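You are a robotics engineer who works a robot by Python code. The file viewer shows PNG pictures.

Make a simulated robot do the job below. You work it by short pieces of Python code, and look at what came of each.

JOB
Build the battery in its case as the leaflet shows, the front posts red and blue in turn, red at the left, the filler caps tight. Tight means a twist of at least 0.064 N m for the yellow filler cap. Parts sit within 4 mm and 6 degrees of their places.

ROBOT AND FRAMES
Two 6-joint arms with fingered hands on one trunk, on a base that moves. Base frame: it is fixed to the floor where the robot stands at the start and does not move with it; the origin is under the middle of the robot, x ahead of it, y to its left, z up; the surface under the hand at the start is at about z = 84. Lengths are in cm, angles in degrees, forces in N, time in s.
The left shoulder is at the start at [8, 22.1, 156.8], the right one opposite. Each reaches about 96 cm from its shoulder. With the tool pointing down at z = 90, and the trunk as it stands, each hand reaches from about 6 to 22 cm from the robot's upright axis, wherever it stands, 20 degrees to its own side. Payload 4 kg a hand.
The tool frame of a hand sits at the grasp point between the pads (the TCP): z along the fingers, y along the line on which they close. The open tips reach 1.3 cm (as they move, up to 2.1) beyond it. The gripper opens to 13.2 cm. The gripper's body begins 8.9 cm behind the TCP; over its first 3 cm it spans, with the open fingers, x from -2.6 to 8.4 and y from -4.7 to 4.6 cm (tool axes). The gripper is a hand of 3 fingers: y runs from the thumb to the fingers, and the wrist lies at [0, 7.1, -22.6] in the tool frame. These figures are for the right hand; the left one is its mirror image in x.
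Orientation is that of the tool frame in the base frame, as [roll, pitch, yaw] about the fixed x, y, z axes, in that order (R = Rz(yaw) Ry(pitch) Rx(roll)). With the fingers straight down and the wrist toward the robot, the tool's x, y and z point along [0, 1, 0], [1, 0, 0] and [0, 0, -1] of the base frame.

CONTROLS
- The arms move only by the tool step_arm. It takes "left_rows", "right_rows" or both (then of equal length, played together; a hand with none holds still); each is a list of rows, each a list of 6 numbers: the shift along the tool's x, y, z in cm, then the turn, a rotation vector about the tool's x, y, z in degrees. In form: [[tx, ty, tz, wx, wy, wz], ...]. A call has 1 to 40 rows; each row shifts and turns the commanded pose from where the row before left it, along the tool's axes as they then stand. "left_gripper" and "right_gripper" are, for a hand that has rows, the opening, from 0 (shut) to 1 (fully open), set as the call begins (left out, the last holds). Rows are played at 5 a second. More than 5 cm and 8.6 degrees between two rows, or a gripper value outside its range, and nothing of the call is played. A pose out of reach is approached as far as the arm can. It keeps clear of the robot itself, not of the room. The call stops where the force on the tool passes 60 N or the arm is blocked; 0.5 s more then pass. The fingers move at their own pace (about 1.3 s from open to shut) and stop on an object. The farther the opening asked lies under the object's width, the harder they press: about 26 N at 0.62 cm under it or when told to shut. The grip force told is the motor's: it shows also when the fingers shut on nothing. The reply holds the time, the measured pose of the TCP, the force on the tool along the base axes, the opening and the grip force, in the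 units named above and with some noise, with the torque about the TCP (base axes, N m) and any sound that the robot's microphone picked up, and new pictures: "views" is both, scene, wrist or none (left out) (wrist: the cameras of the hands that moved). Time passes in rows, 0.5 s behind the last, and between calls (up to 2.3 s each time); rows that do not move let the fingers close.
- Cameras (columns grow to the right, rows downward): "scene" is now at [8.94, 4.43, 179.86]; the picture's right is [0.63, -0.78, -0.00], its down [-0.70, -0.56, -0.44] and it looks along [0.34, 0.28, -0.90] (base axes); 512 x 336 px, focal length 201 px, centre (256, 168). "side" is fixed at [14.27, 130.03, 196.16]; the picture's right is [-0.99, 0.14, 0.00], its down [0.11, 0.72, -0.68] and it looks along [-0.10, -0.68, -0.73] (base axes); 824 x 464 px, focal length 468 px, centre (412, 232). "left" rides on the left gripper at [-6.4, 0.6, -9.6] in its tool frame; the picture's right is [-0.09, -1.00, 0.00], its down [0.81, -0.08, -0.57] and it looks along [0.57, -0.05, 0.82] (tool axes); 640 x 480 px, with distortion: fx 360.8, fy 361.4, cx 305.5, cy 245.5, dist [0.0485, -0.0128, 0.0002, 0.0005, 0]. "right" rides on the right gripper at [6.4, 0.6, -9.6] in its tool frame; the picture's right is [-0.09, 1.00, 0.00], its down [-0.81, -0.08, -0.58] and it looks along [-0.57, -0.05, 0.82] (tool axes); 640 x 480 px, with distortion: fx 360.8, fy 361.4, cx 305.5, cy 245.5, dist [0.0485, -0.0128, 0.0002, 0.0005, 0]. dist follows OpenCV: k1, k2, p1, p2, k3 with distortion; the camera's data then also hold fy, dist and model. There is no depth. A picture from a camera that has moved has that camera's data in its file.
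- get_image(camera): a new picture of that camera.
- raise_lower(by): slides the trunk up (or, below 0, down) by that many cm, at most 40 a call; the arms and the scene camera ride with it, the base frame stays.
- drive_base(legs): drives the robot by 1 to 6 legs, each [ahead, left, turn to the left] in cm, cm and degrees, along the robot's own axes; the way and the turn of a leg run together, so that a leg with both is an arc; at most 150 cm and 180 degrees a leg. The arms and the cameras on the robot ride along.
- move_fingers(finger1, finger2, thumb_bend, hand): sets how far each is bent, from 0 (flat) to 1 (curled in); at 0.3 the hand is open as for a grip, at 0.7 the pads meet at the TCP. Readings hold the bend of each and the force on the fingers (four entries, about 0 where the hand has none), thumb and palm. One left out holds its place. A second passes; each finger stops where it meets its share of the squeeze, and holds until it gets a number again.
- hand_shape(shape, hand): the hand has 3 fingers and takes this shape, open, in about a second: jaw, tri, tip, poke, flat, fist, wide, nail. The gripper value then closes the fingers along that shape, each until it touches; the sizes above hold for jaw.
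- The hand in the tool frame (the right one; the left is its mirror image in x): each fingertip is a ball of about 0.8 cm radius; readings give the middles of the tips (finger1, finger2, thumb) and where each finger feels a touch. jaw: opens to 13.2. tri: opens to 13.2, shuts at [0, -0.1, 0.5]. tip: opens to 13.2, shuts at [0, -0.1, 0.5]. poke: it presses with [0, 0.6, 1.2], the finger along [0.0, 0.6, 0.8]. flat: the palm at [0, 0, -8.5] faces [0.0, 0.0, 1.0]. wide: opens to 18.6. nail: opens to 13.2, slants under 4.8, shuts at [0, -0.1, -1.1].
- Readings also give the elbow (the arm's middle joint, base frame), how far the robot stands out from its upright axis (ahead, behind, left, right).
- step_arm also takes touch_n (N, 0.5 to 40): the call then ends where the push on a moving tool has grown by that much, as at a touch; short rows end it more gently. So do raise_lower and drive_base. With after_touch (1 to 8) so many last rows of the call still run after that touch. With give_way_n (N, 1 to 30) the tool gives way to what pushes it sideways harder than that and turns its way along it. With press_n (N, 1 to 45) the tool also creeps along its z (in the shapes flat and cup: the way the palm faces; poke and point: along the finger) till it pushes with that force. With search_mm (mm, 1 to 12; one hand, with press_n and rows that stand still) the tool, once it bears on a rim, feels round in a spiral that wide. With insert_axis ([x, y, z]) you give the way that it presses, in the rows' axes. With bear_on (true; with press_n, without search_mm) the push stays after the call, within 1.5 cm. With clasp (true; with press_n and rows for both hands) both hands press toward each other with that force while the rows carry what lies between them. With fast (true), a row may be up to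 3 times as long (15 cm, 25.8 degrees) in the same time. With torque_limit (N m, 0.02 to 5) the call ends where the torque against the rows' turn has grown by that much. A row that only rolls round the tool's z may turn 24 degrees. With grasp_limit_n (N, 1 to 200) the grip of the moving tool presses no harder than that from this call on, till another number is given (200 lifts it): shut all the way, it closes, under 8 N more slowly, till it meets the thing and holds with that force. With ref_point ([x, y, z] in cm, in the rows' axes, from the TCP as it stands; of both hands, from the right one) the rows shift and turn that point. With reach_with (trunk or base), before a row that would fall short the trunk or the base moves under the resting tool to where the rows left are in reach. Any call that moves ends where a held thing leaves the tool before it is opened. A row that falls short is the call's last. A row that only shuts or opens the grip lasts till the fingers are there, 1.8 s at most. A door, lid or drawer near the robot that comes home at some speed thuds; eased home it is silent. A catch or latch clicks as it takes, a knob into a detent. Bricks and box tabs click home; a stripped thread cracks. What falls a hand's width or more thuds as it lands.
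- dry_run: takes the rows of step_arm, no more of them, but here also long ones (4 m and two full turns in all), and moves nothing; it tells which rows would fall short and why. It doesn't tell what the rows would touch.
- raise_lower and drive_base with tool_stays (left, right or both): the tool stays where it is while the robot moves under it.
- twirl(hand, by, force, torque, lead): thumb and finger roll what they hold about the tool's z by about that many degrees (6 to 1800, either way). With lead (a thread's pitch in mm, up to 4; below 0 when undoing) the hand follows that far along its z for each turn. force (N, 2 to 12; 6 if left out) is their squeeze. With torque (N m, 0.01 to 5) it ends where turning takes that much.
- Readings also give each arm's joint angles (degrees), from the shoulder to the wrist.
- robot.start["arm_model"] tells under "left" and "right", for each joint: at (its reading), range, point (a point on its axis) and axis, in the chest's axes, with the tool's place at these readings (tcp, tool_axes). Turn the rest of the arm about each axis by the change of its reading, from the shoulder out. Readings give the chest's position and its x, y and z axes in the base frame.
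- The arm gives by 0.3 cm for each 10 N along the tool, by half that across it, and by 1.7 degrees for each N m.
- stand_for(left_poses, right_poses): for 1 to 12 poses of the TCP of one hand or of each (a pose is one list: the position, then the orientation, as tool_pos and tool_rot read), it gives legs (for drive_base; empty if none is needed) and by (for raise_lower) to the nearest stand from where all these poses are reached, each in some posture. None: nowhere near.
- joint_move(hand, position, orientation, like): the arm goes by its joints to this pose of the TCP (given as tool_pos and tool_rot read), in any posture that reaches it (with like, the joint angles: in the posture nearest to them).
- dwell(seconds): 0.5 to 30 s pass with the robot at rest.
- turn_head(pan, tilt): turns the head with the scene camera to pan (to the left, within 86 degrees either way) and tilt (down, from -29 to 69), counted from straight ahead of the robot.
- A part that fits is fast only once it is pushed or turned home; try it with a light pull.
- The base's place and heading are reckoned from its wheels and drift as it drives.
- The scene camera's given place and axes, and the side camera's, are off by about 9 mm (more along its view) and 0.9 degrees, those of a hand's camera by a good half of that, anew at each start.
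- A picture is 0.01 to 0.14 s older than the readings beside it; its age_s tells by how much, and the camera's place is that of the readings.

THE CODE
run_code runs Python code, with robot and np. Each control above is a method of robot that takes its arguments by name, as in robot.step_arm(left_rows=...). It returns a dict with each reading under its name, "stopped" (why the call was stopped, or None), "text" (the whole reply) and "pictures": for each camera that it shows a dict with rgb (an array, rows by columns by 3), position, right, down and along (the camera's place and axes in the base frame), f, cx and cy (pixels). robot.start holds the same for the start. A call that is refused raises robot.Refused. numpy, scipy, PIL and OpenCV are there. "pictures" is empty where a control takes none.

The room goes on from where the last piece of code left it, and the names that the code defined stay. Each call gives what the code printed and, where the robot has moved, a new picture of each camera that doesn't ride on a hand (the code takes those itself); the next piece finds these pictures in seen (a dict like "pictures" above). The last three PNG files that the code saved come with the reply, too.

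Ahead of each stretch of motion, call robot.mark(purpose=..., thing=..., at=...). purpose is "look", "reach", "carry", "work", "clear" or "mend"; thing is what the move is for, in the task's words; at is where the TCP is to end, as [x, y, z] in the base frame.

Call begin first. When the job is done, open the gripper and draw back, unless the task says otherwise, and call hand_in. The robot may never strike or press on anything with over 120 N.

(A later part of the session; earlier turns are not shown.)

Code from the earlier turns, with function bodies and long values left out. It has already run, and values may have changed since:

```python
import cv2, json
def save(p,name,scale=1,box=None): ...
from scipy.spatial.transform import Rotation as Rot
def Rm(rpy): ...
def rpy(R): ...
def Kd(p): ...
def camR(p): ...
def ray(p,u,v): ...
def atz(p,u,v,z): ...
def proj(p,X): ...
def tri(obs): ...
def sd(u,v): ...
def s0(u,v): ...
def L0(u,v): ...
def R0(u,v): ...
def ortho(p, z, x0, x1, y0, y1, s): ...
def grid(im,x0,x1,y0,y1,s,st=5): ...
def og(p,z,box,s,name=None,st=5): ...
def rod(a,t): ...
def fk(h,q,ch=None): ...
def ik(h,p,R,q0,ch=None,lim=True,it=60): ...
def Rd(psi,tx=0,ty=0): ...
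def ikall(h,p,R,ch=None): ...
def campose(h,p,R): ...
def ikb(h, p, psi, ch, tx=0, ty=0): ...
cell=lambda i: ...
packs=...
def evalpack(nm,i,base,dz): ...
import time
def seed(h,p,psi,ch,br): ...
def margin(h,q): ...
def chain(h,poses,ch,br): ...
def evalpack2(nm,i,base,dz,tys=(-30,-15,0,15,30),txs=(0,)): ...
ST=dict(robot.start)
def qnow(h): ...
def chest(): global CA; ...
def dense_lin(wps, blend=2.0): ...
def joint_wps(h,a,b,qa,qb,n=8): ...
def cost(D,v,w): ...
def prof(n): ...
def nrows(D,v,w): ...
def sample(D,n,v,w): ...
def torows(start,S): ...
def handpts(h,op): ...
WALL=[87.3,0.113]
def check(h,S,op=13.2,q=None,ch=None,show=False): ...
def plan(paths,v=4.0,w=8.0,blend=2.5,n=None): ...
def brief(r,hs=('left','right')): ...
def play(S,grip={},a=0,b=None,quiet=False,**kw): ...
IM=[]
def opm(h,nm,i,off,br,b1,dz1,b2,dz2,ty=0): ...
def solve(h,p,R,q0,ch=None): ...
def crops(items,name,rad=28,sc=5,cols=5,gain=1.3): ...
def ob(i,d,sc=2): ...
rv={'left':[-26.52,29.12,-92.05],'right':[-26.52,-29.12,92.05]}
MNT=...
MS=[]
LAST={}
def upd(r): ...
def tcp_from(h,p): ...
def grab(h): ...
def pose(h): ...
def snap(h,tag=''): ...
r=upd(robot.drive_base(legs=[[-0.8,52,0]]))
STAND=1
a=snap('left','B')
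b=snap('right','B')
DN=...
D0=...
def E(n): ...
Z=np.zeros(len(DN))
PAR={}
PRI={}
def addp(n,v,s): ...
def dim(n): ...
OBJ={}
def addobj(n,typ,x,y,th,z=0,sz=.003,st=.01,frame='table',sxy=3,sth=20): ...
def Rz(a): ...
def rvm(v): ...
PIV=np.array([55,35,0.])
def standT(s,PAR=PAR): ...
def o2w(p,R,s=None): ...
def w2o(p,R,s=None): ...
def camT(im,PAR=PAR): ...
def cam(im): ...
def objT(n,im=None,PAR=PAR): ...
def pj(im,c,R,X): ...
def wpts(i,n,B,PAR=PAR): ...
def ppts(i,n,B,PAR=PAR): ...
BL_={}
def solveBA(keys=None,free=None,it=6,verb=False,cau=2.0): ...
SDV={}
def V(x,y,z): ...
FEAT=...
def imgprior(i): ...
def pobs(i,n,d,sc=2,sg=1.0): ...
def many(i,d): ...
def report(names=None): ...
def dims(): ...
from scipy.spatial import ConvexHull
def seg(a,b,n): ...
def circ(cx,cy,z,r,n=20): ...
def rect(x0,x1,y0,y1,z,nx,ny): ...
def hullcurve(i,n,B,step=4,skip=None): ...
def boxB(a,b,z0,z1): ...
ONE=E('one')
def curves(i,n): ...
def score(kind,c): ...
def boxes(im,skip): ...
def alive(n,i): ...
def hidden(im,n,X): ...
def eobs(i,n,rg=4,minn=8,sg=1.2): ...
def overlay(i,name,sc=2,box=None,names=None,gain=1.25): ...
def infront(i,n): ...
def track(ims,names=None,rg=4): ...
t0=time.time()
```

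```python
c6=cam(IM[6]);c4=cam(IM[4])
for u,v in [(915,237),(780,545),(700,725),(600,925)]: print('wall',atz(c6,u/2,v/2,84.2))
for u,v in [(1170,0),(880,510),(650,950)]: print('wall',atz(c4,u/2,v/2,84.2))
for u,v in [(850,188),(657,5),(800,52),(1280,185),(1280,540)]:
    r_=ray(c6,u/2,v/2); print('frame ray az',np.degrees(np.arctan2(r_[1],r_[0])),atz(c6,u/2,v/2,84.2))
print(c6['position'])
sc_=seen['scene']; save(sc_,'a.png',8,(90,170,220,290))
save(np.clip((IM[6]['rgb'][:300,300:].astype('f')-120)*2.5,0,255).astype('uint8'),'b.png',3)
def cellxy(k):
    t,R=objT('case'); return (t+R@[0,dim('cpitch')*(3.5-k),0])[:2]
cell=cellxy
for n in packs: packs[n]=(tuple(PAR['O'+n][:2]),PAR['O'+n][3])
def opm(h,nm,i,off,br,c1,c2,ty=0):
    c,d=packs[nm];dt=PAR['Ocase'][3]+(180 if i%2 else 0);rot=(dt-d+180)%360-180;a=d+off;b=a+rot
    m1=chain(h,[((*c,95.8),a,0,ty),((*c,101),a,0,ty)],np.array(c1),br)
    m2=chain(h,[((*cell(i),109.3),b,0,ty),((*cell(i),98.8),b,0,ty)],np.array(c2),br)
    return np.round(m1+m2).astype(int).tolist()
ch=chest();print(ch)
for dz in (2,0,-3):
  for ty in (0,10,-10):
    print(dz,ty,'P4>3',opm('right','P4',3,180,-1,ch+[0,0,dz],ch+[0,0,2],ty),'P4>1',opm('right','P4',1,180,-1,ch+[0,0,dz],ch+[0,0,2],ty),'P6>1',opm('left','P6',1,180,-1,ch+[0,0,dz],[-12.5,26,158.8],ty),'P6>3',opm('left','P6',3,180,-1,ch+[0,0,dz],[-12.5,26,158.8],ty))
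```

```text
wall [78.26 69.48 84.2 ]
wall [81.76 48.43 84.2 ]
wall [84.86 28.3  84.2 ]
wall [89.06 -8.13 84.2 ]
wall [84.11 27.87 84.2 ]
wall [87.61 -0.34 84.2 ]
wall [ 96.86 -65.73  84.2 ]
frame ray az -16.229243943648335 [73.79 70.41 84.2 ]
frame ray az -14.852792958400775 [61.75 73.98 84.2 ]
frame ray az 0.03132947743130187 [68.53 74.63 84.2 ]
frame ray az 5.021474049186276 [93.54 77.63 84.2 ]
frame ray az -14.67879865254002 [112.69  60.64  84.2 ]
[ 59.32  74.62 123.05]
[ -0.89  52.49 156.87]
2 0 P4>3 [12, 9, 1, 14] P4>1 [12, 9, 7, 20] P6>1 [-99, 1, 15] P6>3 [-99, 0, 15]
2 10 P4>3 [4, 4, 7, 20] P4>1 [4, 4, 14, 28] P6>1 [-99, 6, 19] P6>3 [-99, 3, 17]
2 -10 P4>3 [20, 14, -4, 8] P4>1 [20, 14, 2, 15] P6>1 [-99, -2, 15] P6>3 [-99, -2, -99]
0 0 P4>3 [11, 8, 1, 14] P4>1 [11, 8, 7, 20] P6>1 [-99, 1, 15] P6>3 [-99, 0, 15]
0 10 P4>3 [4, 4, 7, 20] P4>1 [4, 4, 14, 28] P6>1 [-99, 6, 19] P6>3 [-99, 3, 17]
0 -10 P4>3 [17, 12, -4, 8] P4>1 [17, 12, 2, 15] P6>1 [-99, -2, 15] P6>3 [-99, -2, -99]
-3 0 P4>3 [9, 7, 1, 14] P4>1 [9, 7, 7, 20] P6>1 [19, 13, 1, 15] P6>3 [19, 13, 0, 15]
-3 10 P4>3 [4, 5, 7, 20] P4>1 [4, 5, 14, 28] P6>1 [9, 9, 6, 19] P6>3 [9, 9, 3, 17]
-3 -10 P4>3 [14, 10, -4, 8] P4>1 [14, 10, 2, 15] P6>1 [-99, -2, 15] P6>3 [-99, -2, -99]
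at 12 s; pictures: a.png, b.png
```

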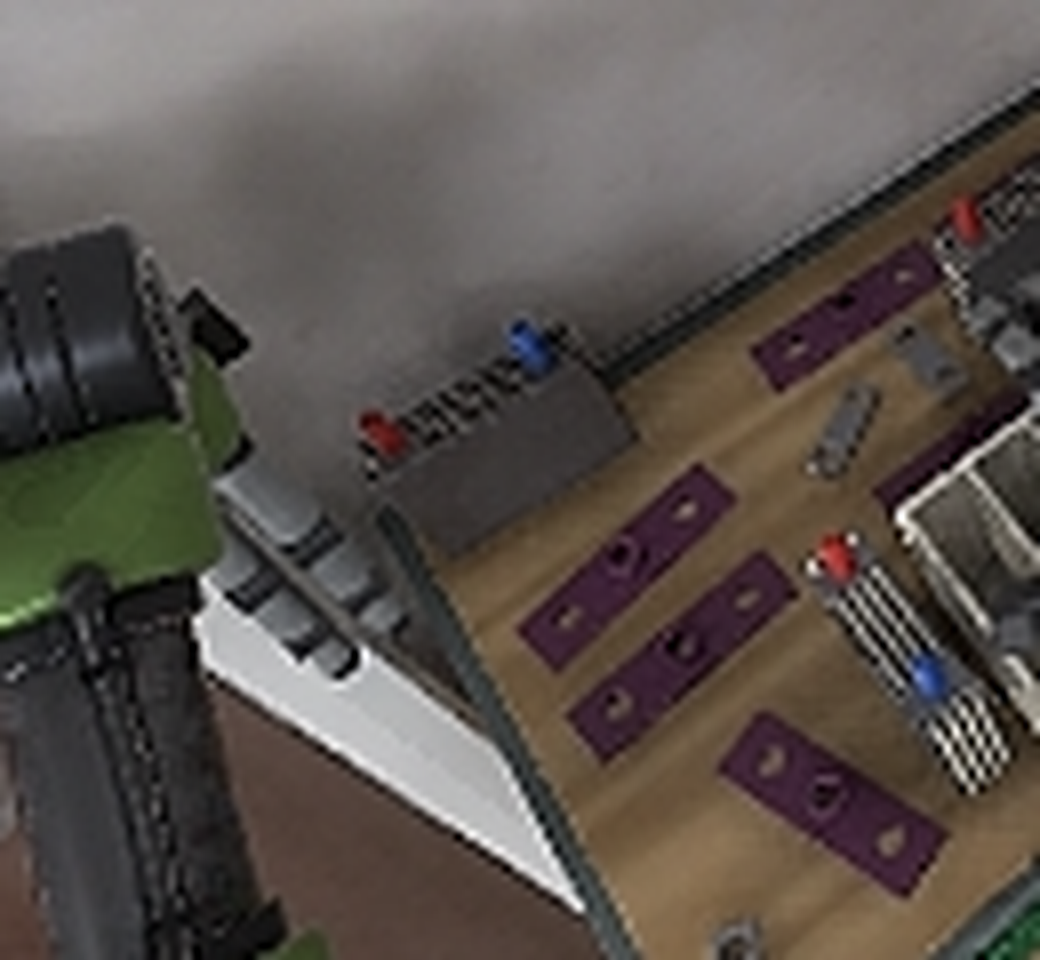

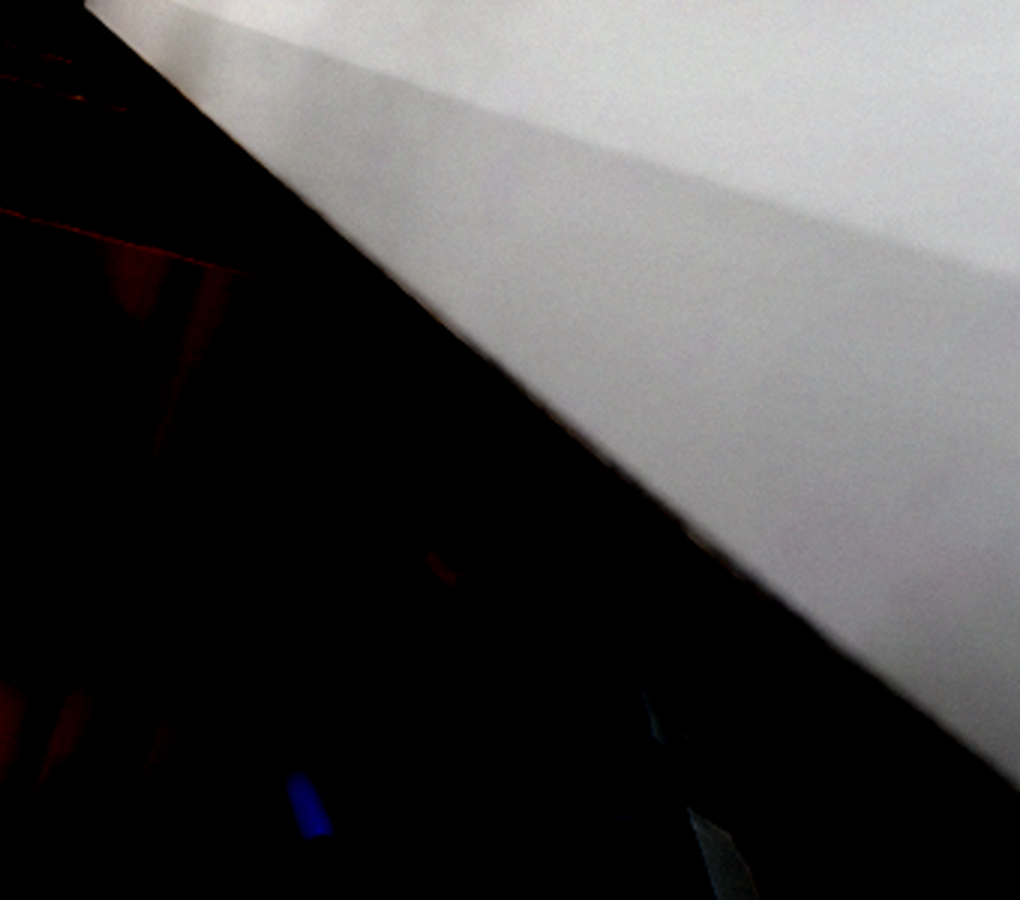

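```python
WALL[:]=[88.0,0.14]
def wp(p,R): return w2o(np.array(p,float),R)
def opos(n):
    t,R=objT(n); return t,PAR['O'+n][3]
robot.mark(purpose='reach',thing='plate pack for cell 1',at=[68.3,30.1,95.8])
r=upd(robot.raise_lower(by=2)); print(r['stopped'],ST['chest position'],ST['trunk travel left (down, up)'])
t,th=opos('P4')
b=wp([t[0],t[1],103.5],Rd(th+180)); qb=solve('right',*b,[0,25,60,15,-60,160]); print(qb)
a=pose('right');qa=qnow('right')
m=wp([56,36,113],Rd(15,25,0)); 
wr=joint_wps('right',a,(b[0]+[0,0,4],b[1]),qa,solve('right',b[0]+[0,0,4],b[1],qb),8)+[b]
S=plan({'right':wr}); print(len(S['right']),check('right',S['right'],op=5.4,show=True))
print(robot.dry_run(right_rows=torows(pose('right'),S['right']))['text'])
```

```text
None [-1.11, 52.9, 158.57] [-84.0, 0.0]
[  3.1   26.21  69.43  10.33 -56.99 163.8 ]
[ 46.5  37.7 111.5] [123.  -9.  90.] [ -8. -19. 129.   6. -91.  11.] [ 18.4   2.8 107.6  32.8]
[ 47.8  36.8 111.1] [123. -11.  84.] [ -8. -18. 127.   6. -90.  17.] [ 20.4   5.8 107.2  31.6]
[ 49.4  35.6 110.6] [124. -14.  76.] [ -7. -15. 124.   7. -89.  25.] [ 23.    7.3 106.8  30.2]
[ 50.9  34.4 110.2] [125. -17.  69.] [ -7. -13. 122.   7. -87.  32.] [ 25.5   7.4 106.4  29. ]
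[ 52.1  33.3 109.7] [127. -19.  61.] [ -6. -11. 119.   7. -86.  39.] [ 28.    7.3 106.   28. ]
[ 53.4  32.2 109.2] [129. -21.  53.] [ -6.  -9. 116.   7. -85.  47.] [ 30.4   7.3 105.6  27.2]
[ 54.4  31.2 108.8] [131. -24.  45.] [ -5.  -7. 114.   7. -83.  54.] [ 31.7   7.4 105.3  26.5]
[ 55.4  30.3 108.3] [134. -25.  36.] [ -5.  -5. 111.   7. -82.  61.] [ 33.    7.3 105.   26. ]
[ 56.3  29.5 107.8] [137. -27.  27.] [ -4.  -2. 109.   7. -81.  69.] [ 34.3   7.3 104.7  25.4]
[ 57.1  28.9 107.4] [141. -28.  19.] [ -4.  -0. 106.   8. -79.  76.] [ 35.6   7.4 104.4  23.9]
[ 57.8  28.3 107. ] [145. -29.  10.] [ -3.   2. 104.   8. -78.  83.] [ 36.9   7.3 104.2  22.5]
[ 58.6  27.8 106.7] [149. -29.   1.] [ -3.   4. 101.   8. -77.  90.] [ 38.2   7.3 104.   21.2]
[ 59.3  27.6 106.4] [153. -28.  -8.] [ -2.   6.  99.   8. -75.  98.] [ 39.5   7.3 103.9  20.1]
[ 60.   27.4 106.1] [158. -27. -17.] [ -1.   9.  96.   8. -74. 105.] [ 40.9   7.2 103.8  19.1]
[ 60.8  27.4 105.9] [162. -25. -26.] [ -1.  11.  94.   9. -73. 112.] [ 42.1   7.3 103.8  18.2]
[ 61.6  27.5 105.8] [165. -23. -34.] [ -0.  13.  91.   9. -72. 120.] [ 43.4   7.3 103.8  17.3]
[ 62.4  27.7 105.8] [169. -21. -42.] [  0.  15.  89.   9. -70. 127.] [ 44.8   7.3 104.   16.6]
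[ 63.4  28.1 105.9] [172. -17. -50.] [  1.  17.  86.   9. -69. 134.] [ 37.8   7.3 104.2  15.5]
[ 64.4  28.5 106.1] [175. -14. -57.] [  1.  20.  84.   9. -68. 141.] [ 30.5   7.3 104.5  14.2]
[ 65.5  28.9 106.4] [177. -10. -64.] [  2.  22.  81.   9. -66. 149.] [ 23.3   7.3 105.   12.8]
[ 66.7  29.4 106.9] [179.  -6. -71.] [  2.  24.  79.  10. -65. 156.] [ 16.    7.3 105.6  11.3]
[ 68.   30.  107.2] [180.  -1. -77.] [  3.  26.  76.  10. -63. 163.] [  8.7   7.3 105.9   9.9]
[ 68.3  30.1 104.7] [180.  -0. -79.] [  3.  26.  71.  10. -59. 164.] [  7.8   4.5 103.4   9.6]
[ 68.3  30.1 103.5] [180.   0. -79.] [  3.  26.  69.  10. -57. 164.] [  8.2   2.  102.2   9.6]
24 {'margin': np.float64(7.8), 'dq': np.float64(7.4), 'zmin': np.float64(102.2), 'wall': np.float64(9.6), 'q': array([  3.,  26.,  69.,  10., -57., 164.])}
every row is in reach
right fingertips at the last pose, as now bent (base frame): [[61.2, 27.5, 103.1], [60.7, 29.9, 103.1], [75.6, 31.6, 103.2]]
at 13 s; pictures: scene, side
```

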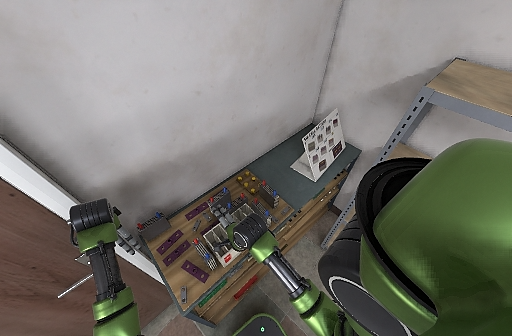

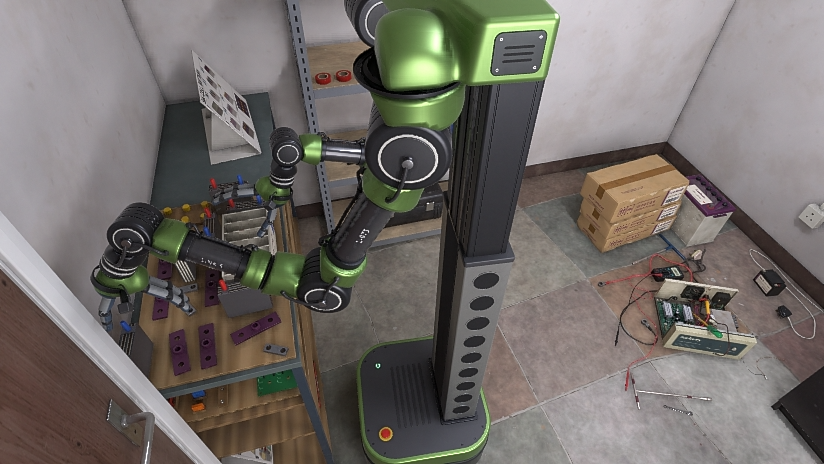

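```python
play(S,{'right':0.42},b=13); i1=snap('right','toP4')['id']
play(S,a=13); i2=snap('right','overP4')['id']; i3=snap('left','watch')['id']
print(ST['right_fingertips'],pose('right')[0],rpy(pose('right')[1]),b[0])
for rg in (6,4,3):
    track([i1,i2,i3],rg=rg); solveBA(it=2)
solveBA(it=1,verb=True); report(['mleft','mright','S1','OP4','Ocase']);dims()
overlay(i1,'a.png');overlay(i2,'b.png');save(IM[i3],'c.png',2)
```

```text
right pos [59.2, 27.73, 106.55] rot [153.4, -27.9, -8.3] F [-0.3, -0.2, -0.4] M [-0.02, 0.02, -0.02] w 5.53 g 0.1 q [ -2.   6. 100.   8. -76.  98.]
right pos [68.35, 29.89, 103.3] rot [179.9, -0.1, -78.7] F [0.0, 0.2, -0.1] M [0.02, -0.01, 0.01] w 5.53 g 0.0 q [  3.  26.  70.  10. -57. 164.]
[[1.19, 3.49, 0.49], [-1.18, 3.46, 0.48], [-0.03, -3.61, 0.39]] [ 68.34  29.99 103.16] [-179.93   -0.1   -78.67] [ 68.26  30.1  103.5 ]
0 P4:0.7 P3:1.7 C1:0.4 C2:0.1 C4:0.2 P3:0.2 P4:0.3 P6:2.2 C1:0.5 C2:0.3 C4:0.3 K3:0.0
1 P1:0.6 bFR:0.2 P1:0.4 K1:0.6 c5:0.3
2 c5:1.1 c2:1.8 c6:0.9 c3:0.2 bBR:1.1 C1:0.5 C1:0.3 c2:0.4 c3:0.4 c5:0.2 c6:0.3
4 c1:0.2 c2:0.5 c3:0.5 c4:0.0 c5:0.3 c6:0.5 bBR:0.3 bFR:0.4 P1:0.2 P2:0.6 P3:3.2 C1:0.3 K2:0.5 K1:0.5 P1:0.3 P2:0.7 P3:0.5 C1:0.3 K1:0.3 K2:0.2 c1:0.7 c2:0.4 c3:0.4 c4:0.5 c5:0.4 c6:0.4
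6 K5:0.3 C6:0.2 C5:0.2 C4:0.3 C3:0.4 K4:0.3 K3:0.2 C2:0.4 C1:0.2 P6:0.3 P5:1.0 P4:0.3 P3:0.2 P2:1.2 c1:1.2 c3:0.9 c4:0.9 c6:0.9 case:1.1 bBR:1.5 P3:0.3 P4:0.8 P5:0.5 P6:0.7 C2:0.2 C3:0.2 C4:0.2 C5:0.2 C6:0.2 K3:0.3 K4:0.2 K5:0.2 case:0.3
7 K4:0.2 K3:0.5 C2:0.6 P4:0.6 P3:0.7 P2:0.8 P1:0.9 c3:0.9 c6:1.4 c5:1.0 c4:1.1 case:0.7 P1:0.4 P2:0.5 P3:0.4 P4:0.3 P5:0.6 C2:0.2 K2:0.4 K3:0.1 K4:0.2 c3:0.2 c4:0.3 c5:0.4 case:0.5
8 P1:0.5 P2:0.4 P3:0.4 P4:0.4 C1:0.3 C3:0.5 K3:0.2 c1:0.3 c2:0.3 c4:0.6 case:0.3
9 P3:0.4 P4:0.5 P6:1.1 C1:0.4 C2:0.4 C3:0.3 C4:0.3 C5:0.2 K3:0.2 K4:0.1 case:0.4
10 P3:0.4 P4:0.6 P5:0.6 P6:0.7 C2:0.2 C3:0.2 C4:0.2 C5:0.1 C6:0.2 K3:0.2 K4:0.2 K5:0.2 case:0.3
mleft [-0.23 -0.71 -0.45  0.42  0.51 -0.45] +- [0.03 0.04 0.05 0.05 0.05 0.05]
mright [-0.11 -0.27 -0.27 -0.09  0.38 -0.18] +- [0.02 0.03 0.05 0.05 0.05 0.05]
S1 [0.2  0.09 0.02] +- [0.04 0.04 0.06]
OP4 [ 68.54  30.08   0.   101.29  -0.    -0.  ] +- [0.03 0.03 0.   0.11 0.01 0.01]
Ocase [48.47 32.65 -0.    7.33 -0.    0.  ] +- [0.04 0.04 0.   0.11 0.01 0.01]
{'one': (1.0, 0.0), 'z0': (85.3, 0.07), 'pa': (6.05, 0.01), 'pb': (1.65, 0.01), 'ph': (10.8, 0.04), 'ps': (4.2, 0.01), 'pr': (0.59, 0.0), 'pt': (14.37, 0.04), 'prt': (0.43, 0.01), 'pc': (0.37, 0.04), 'cl': (12.29, 0.03), 'cw': (6.7, 0.02), 'ch': (11.99, 0.04), 'cwall': (0.48, 0.02), 'cdiv': (0.44, 0.02), 'cpitch': (3.99, 0.01), 'vl': (6.58, 0.02), 'vw': (1.9, 0.01), 'vt': (0.59, 0.04), 'vh': (0.69, 0.01), 'vni': (0.69, 0.01), 'vnh': (1.62, 0.04), 'kl': (3.09, 0.02), 'kw': (1.1, 0.01), 'kt': (0.67, 0.04), 'kh': (0.7, 0.01), 'ks': (2.0, 0.01), 'yr': (1.05, 0.01), 'yt': (2.34, 0.06), 'yh': (1.32, 0.04), 'vs': (4.21, 0.01)}
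at 19 s; pictures: scene, side, a.png, b.png, c.png
```

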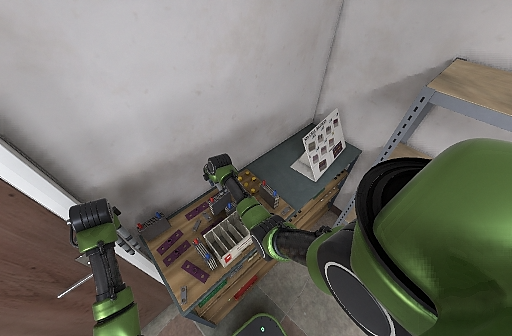

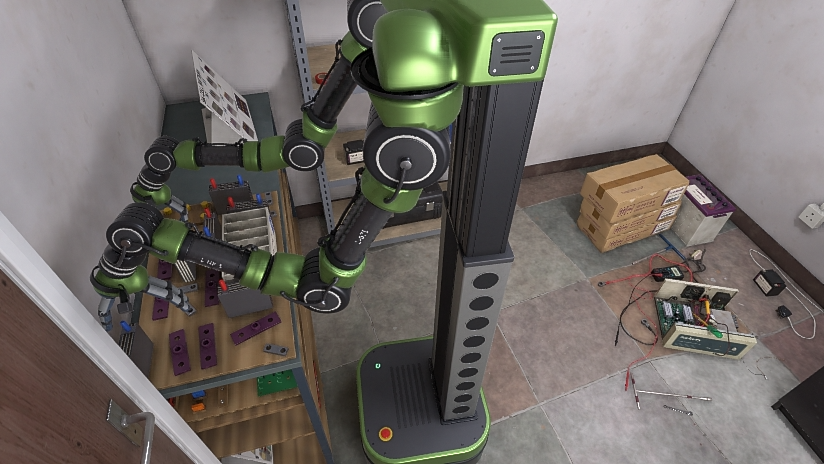

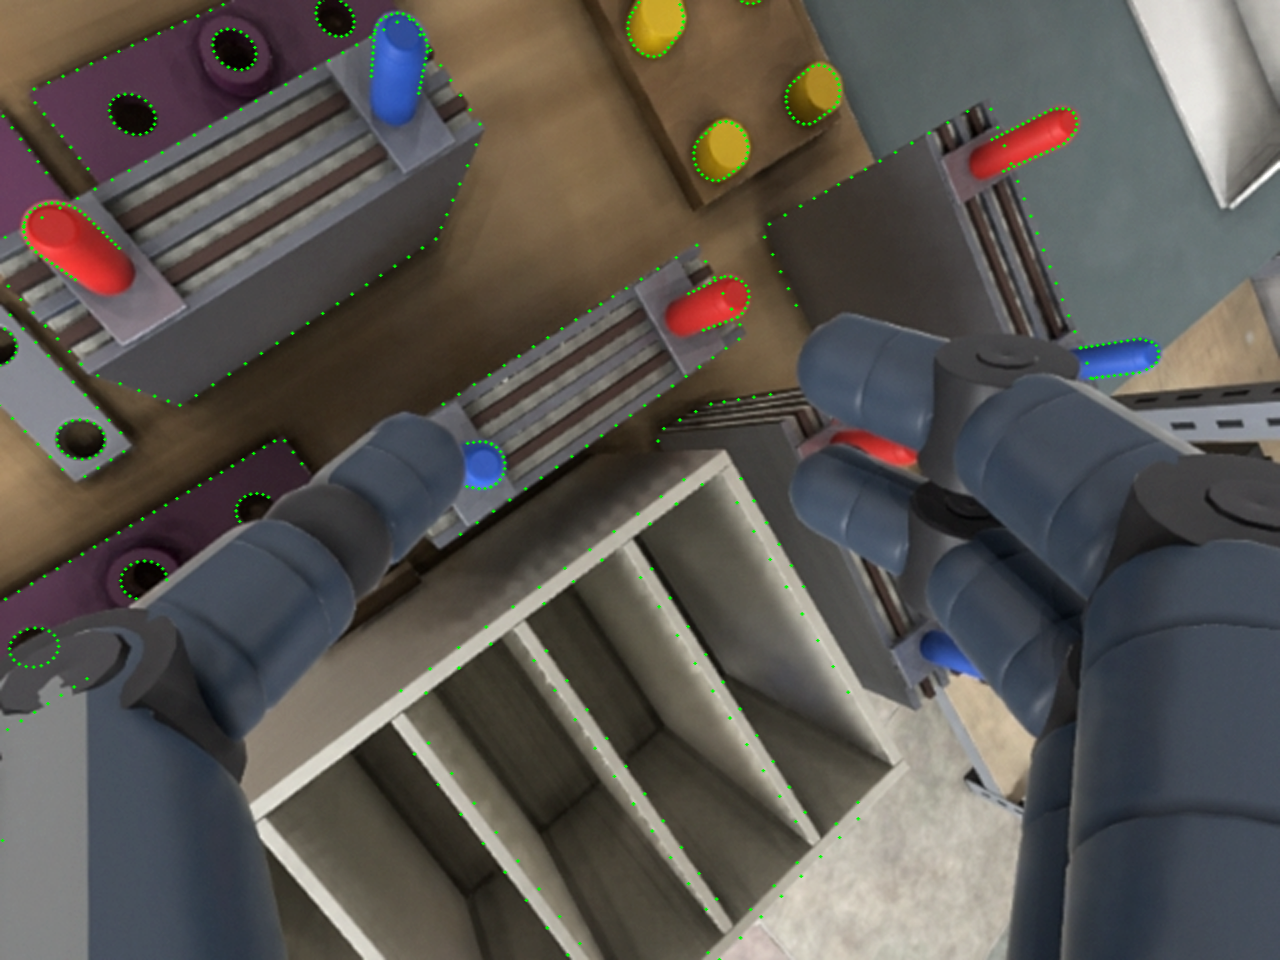

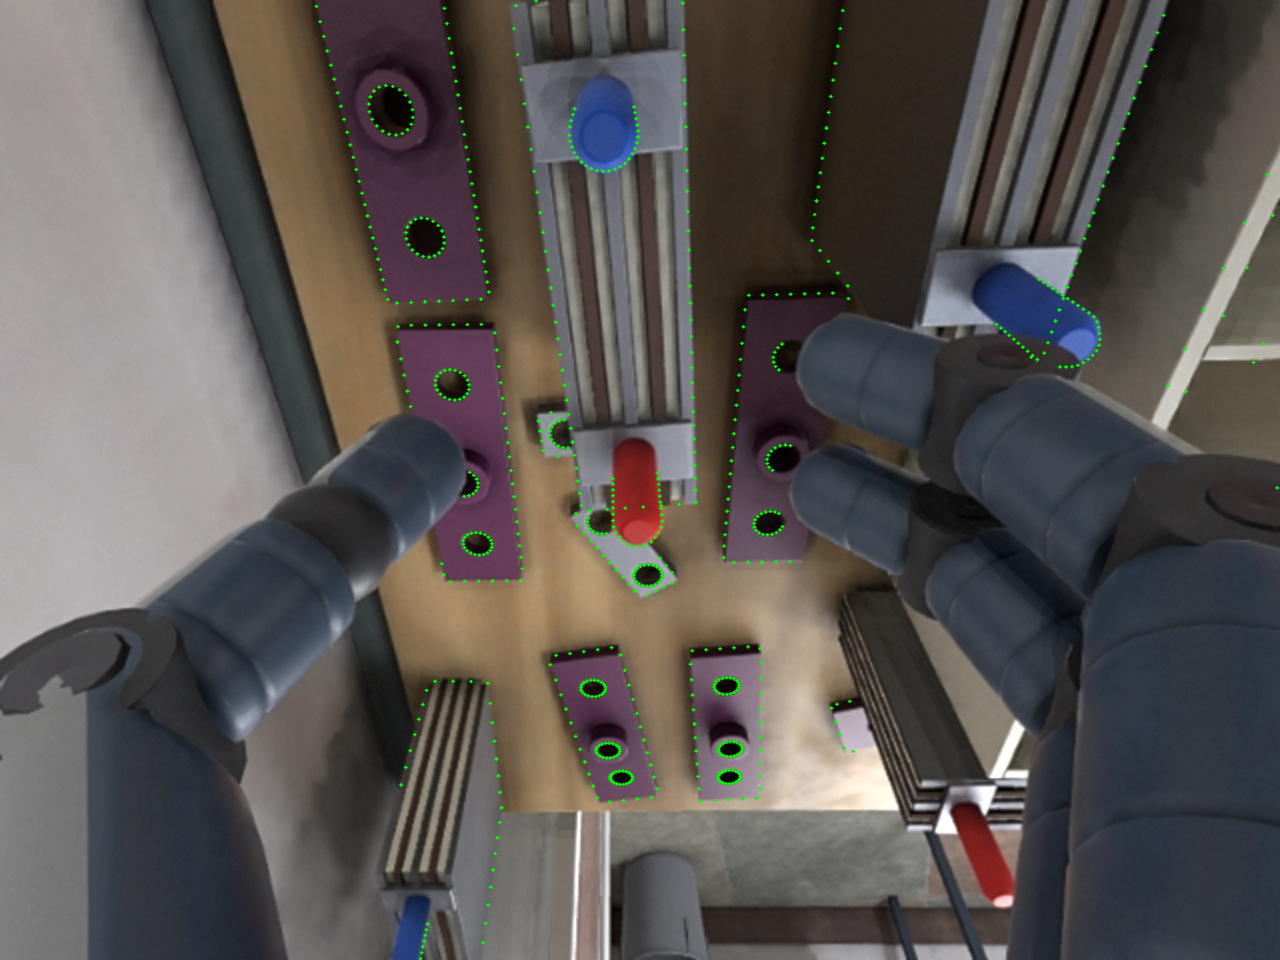

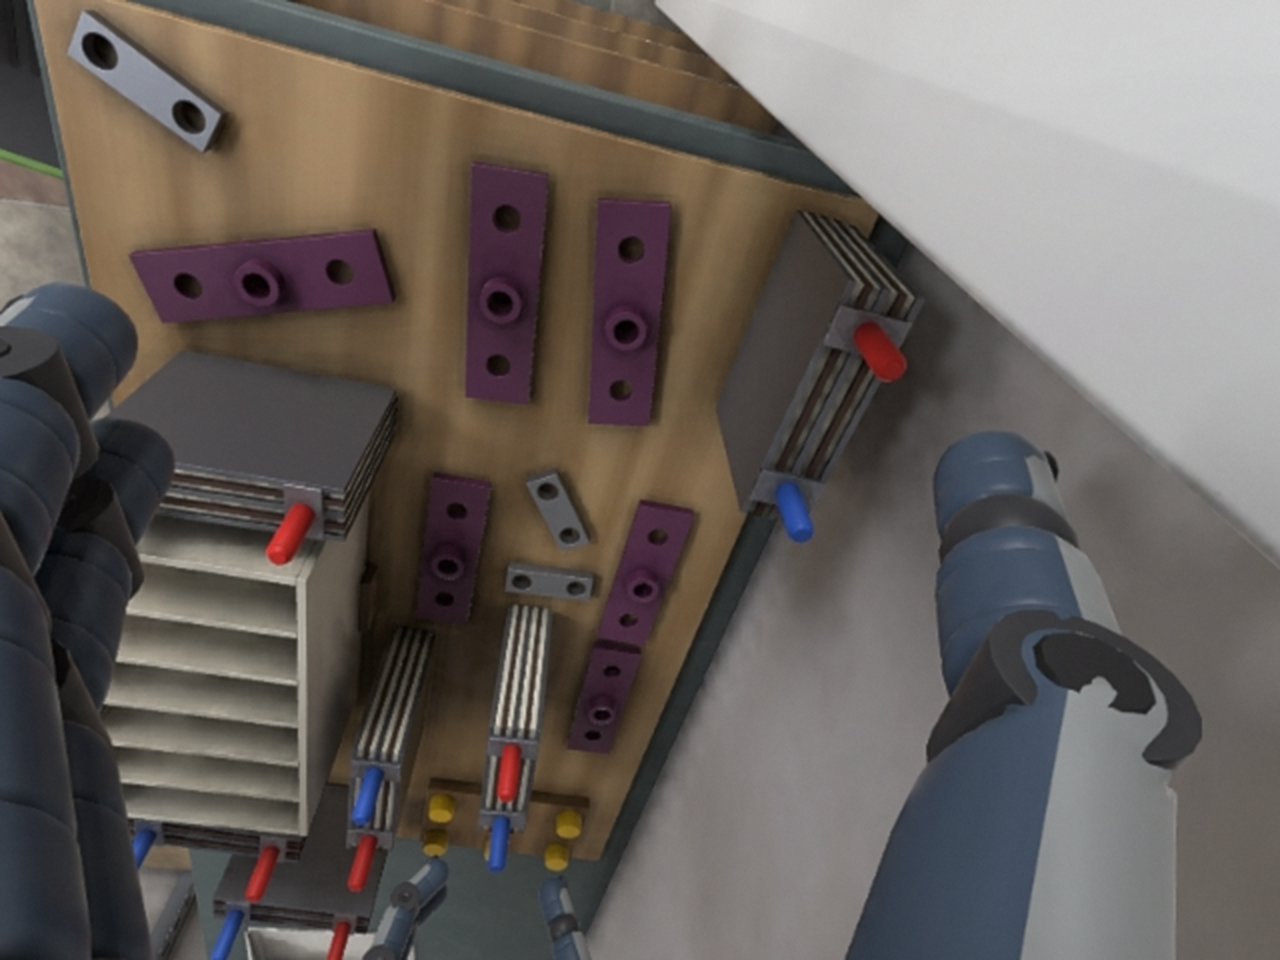

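```python
def toolray(i,u,v,x=None,sc=2,z=None):
    im=IM[i];c,Rc,p,R=camT(im);d=R.T@ray(cam(im),(u+.5)/sc-.5,(v+.5)/sc-.5);o=R.T@(c-p)
    return o+d*((x-o[0])/d[0] if z is None else (z-o[2])/d[2])
for nm,u,v,x in [('f1 DIP',1005,357,2.05),('f1 PIP',1255,497,2.2),('f1 tip',860,368,1.2),('th PIP',65,668,1.05),('th tip',410,465,0),('th DIP',330,520,.8)]: print(nm,toolray(i2,u,v,x))
for nm,u,v,x in [('open f1 DIP',1209,351,2.05),('open th PIP',50,672,1.05),('open f1 PIP',1320,505,2.2)]: print(nm,toolray(5,u,v,x))
save(seen['side'],'a.png',8,(90,130,220,340))
```

```text
f1 DIP [ 2.05  4.83 -1.52]
f1 PIP [ 2.2   5.38 -4.79]
f1 tip [1.2  3.66 0.23]
th PIP [ 1.05 -5.68 -4.73]
th tip [ 0.   -3.63  0.42]
th DIP [ 0.8  -3.91 -2.14]
open f1 DIP [ 2.05  6.97 -1.82]
open th PIP [ 1.05 -5.81 -4.77]
open f1 PIP [ 2.2   5.76 -4.95]
at 19 s; pictures: a.png
```

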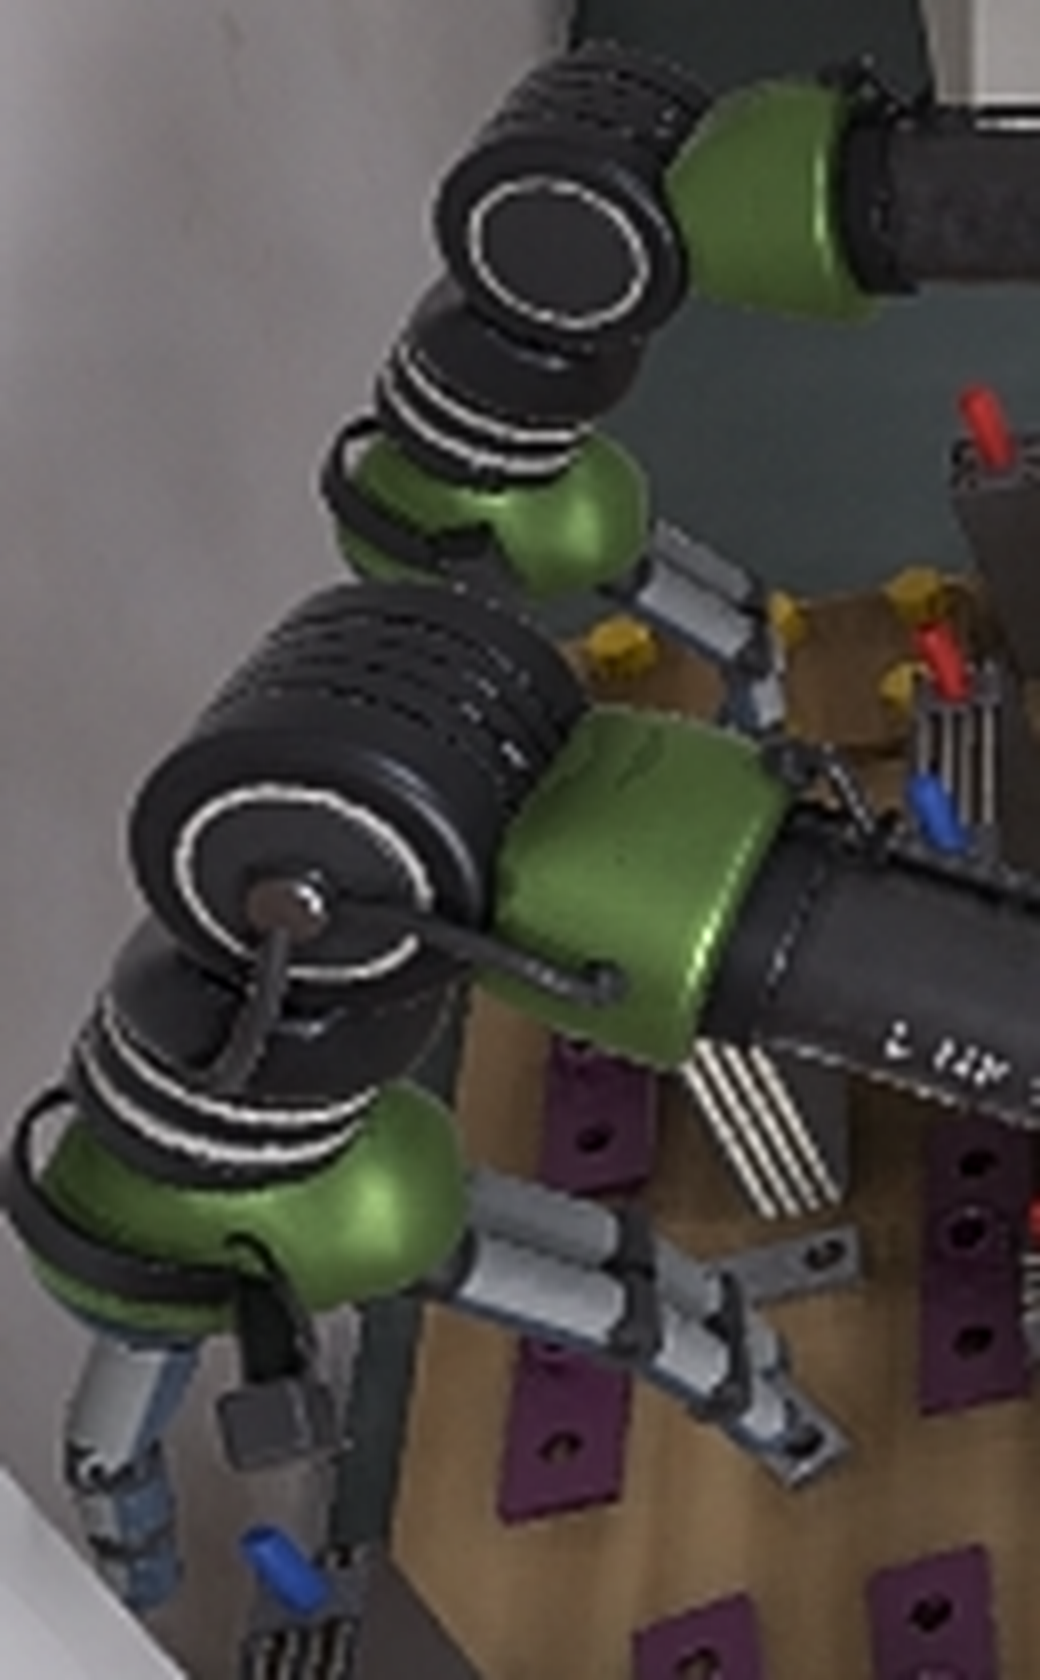

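```python
def handpts(h,op):
    s=1 if h=='right' else -1; y=op/2+0.8; k=min(5.8,5.0+.12*op); d=min(y+1.3,7)
    return np.array([[1.2,y,.5,.8],[-1.2,y,.5,.8],[0,-y,.4,.8],[1.2,d,-1.6,.9],[-1.2,d,-1.6,.9],[0,-d,-1.9,.9],[1.2,k,-4.8,1.1],[-1.2,k,-4.8,1.1],[0,-k,-4.8,1.1],[s*7,.6,-10.5,1.8],[0,0,-11.5,4.6],[0,7.1,-22.6,6],[0,3,-17,5]])
def wpose(h): return o2w(*pose(h))
def go(h,wps,grip=None,v=4.0,w=8.0,blend=2.5,op=6,n=None,quiet=False,**kw):
    S=plan({h:[wp(*x) for x in wps]},v,w,blend,n)
    c=check(h,S[h],op=op)
    if c['margin']<-1.5 or c['wall']<0: raise Exception('check failed %s'%c)
    r=play(S,{} if grip is None else {h:grip},quiet=True,**kw)
    if not quiet: status(r,h,wps[-1])
    return r
def status(r,h,tgt=None):
    p,R=wpose(h)
    s='%s %s rpy %s F %s M %s w %.2f g %.1f'%(h,np.round(p,2),np.round(rpy(R),1),ST[h+'_wrist_force'],ST[h+'_moment'],ST[h+'_width'],ST[h+'_grip_force'])
    if tgt is not None: s+=' err %s %s'%(np.round(p-tgt[0],2),np.round(Rot.from_matrix(R@tgt[1].T).as_rotvec(degrees=True),1))
    print(s)
    known=set(robot.start)
    for k in r:
        if k not in known: print('  ',k,r[k])
    if r['stopped']: print('  STOPPED',r['stopped'])
def hold(h,grip=None,n=1,**kw):
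    a={h+'_rows':[[0]*6]*n}
    if grip is not None: a[h+'_gripper']=grip
    r=upd(robot.step_arm(**a,**kw)); status(r,h); return r
t,th=opos('P4');Rg=Rd(th+180);pg=np.array([t[0],t[1],95.75])+Rg[:,1]*.05
r=go('right',[(pg,Rg)],v=2.5)
i=snap('right','atP4')['id']
track([i],rg=4);solveBA(it=2);report(['OP4'])
r=hold('right',0.0,grasp_limit_n=20); print(r['text'])
j=snap('right','heldP4')['id']
overlay(i,'a.png',1.5);overlay(j,'b.png',1.5)
```

```text
right [68.64 30.05 96.09] rpy [179.9  -0.2 -78.7] F [-1.0, -0.8, 0.2] M [-0.02, 0.02, -0.03] w 5.53 g 0.0 err [ 0.15 -0.02  0.34] [-0.2  0.1 -0. ]
   right joints allow a turn about the tool's z of [0.0, -60.0]
OP4 [ 68.53  30.09   0.   101.27  -0.    -0.  ] +- [0.03 0.03 0.   0.1  0.01 0.01]
right [68.47 30.03 95.92] rpy [179.8  -0.2 -78.5] F [0.7, -0.2, -1.4] M [-0.01, 0.01, 0.01] w 3.20 g 20.2
   left_mean force [-0.14, 0.02, 0.09]
   right_mean force [0.38, 0.18, 0.03]
   right_touch [[1.21, 1.67, 0.41], [-1.22, 1.58, 0.37], [0.02, -1.73, 0.31]]
   right joints allow a turn about the tool's z of [0.0, -60.0]
t: 22.6
left_tool_pos: [60.52, 68.49, 114.9]
left_tool_rot: [179.7, 0.0, -75.2]
left_wrist_force: [-0.2, 0.9, -0.3]
left_mean force: [-0.14, 0.02, 0.09]
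left_moment: [0.01, -0.02, 0.0]
left_width: 13.19
left_grip_force: 0.0
left_shape: jaw
left_bend: [0.3, 0.3, 0.3]
left_finger forces: [0.1, 0.0, 0.1, 0.0, 0.0, 0.0]
left_fingertips: [[-1.17, 7.39, 0.52], [1.22, 7.42, 0.55], [0.05, -7.56, 0.42]]
left_joint angles: [-10.8, 19.2, 0.0, 99.5, -15.7, -81.9, -158.1]
left_elbow: [22.28, 72.46, 124.53]
right_tool_pos: [68.2, 29.89, 95.89]
right_tool_rot: [179.8, -0.1, -78.7]
right_wrist_force: [0.7, -0.2, -1.4]
right_mean force: [0.38, 0.18, 0.03]
right_moment: [-0.01, 0.01, 0.01]
right_width: 3.2
right_grip_force: 20.2
right_shape: jaw
right_bend: [0.62, 0.62, 0.6]
right_finger forces: [8.5, 8.5, 0.0, 0.0, 17.4, 0.0]
right_fingertips: [[1.13, 2.22, 0.35], [-1.19, 2.19, 0.29], [-0.02, -2.32, 0.27]]
right_touch: [[1.21, 1.67, 0.41], [-1.22, 1.58, 0.37], [0.02, -1.73, 0.31]]
right_joint angles: [3.2, 27.5, 0.0, 54.7, 12.6, -43.6, 160.1]
right_elbow: [27.88, 30.01, 127.54]
right joints allow a turn about the tool's z of: [0.0, -60.0]
trunk travel left (down, up): [-84.0, 0.0]
robot x, y, heading: [-1.36, 52.84, 0.7]
stands out: [76.0, 29.0, 30.4, 32.9]
chest position: [-0.83, 52.85, 158.64]
chest axes: [[0.9999, 0.0134, -0.0034], [-0.0134, 0.9999, 0.0004], [0.0034, -0.0003, 1.0]]
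head pan, tilt: [-34.9, 48.0]
at 23 s; pictures: scene, side, a.png, b.png
```

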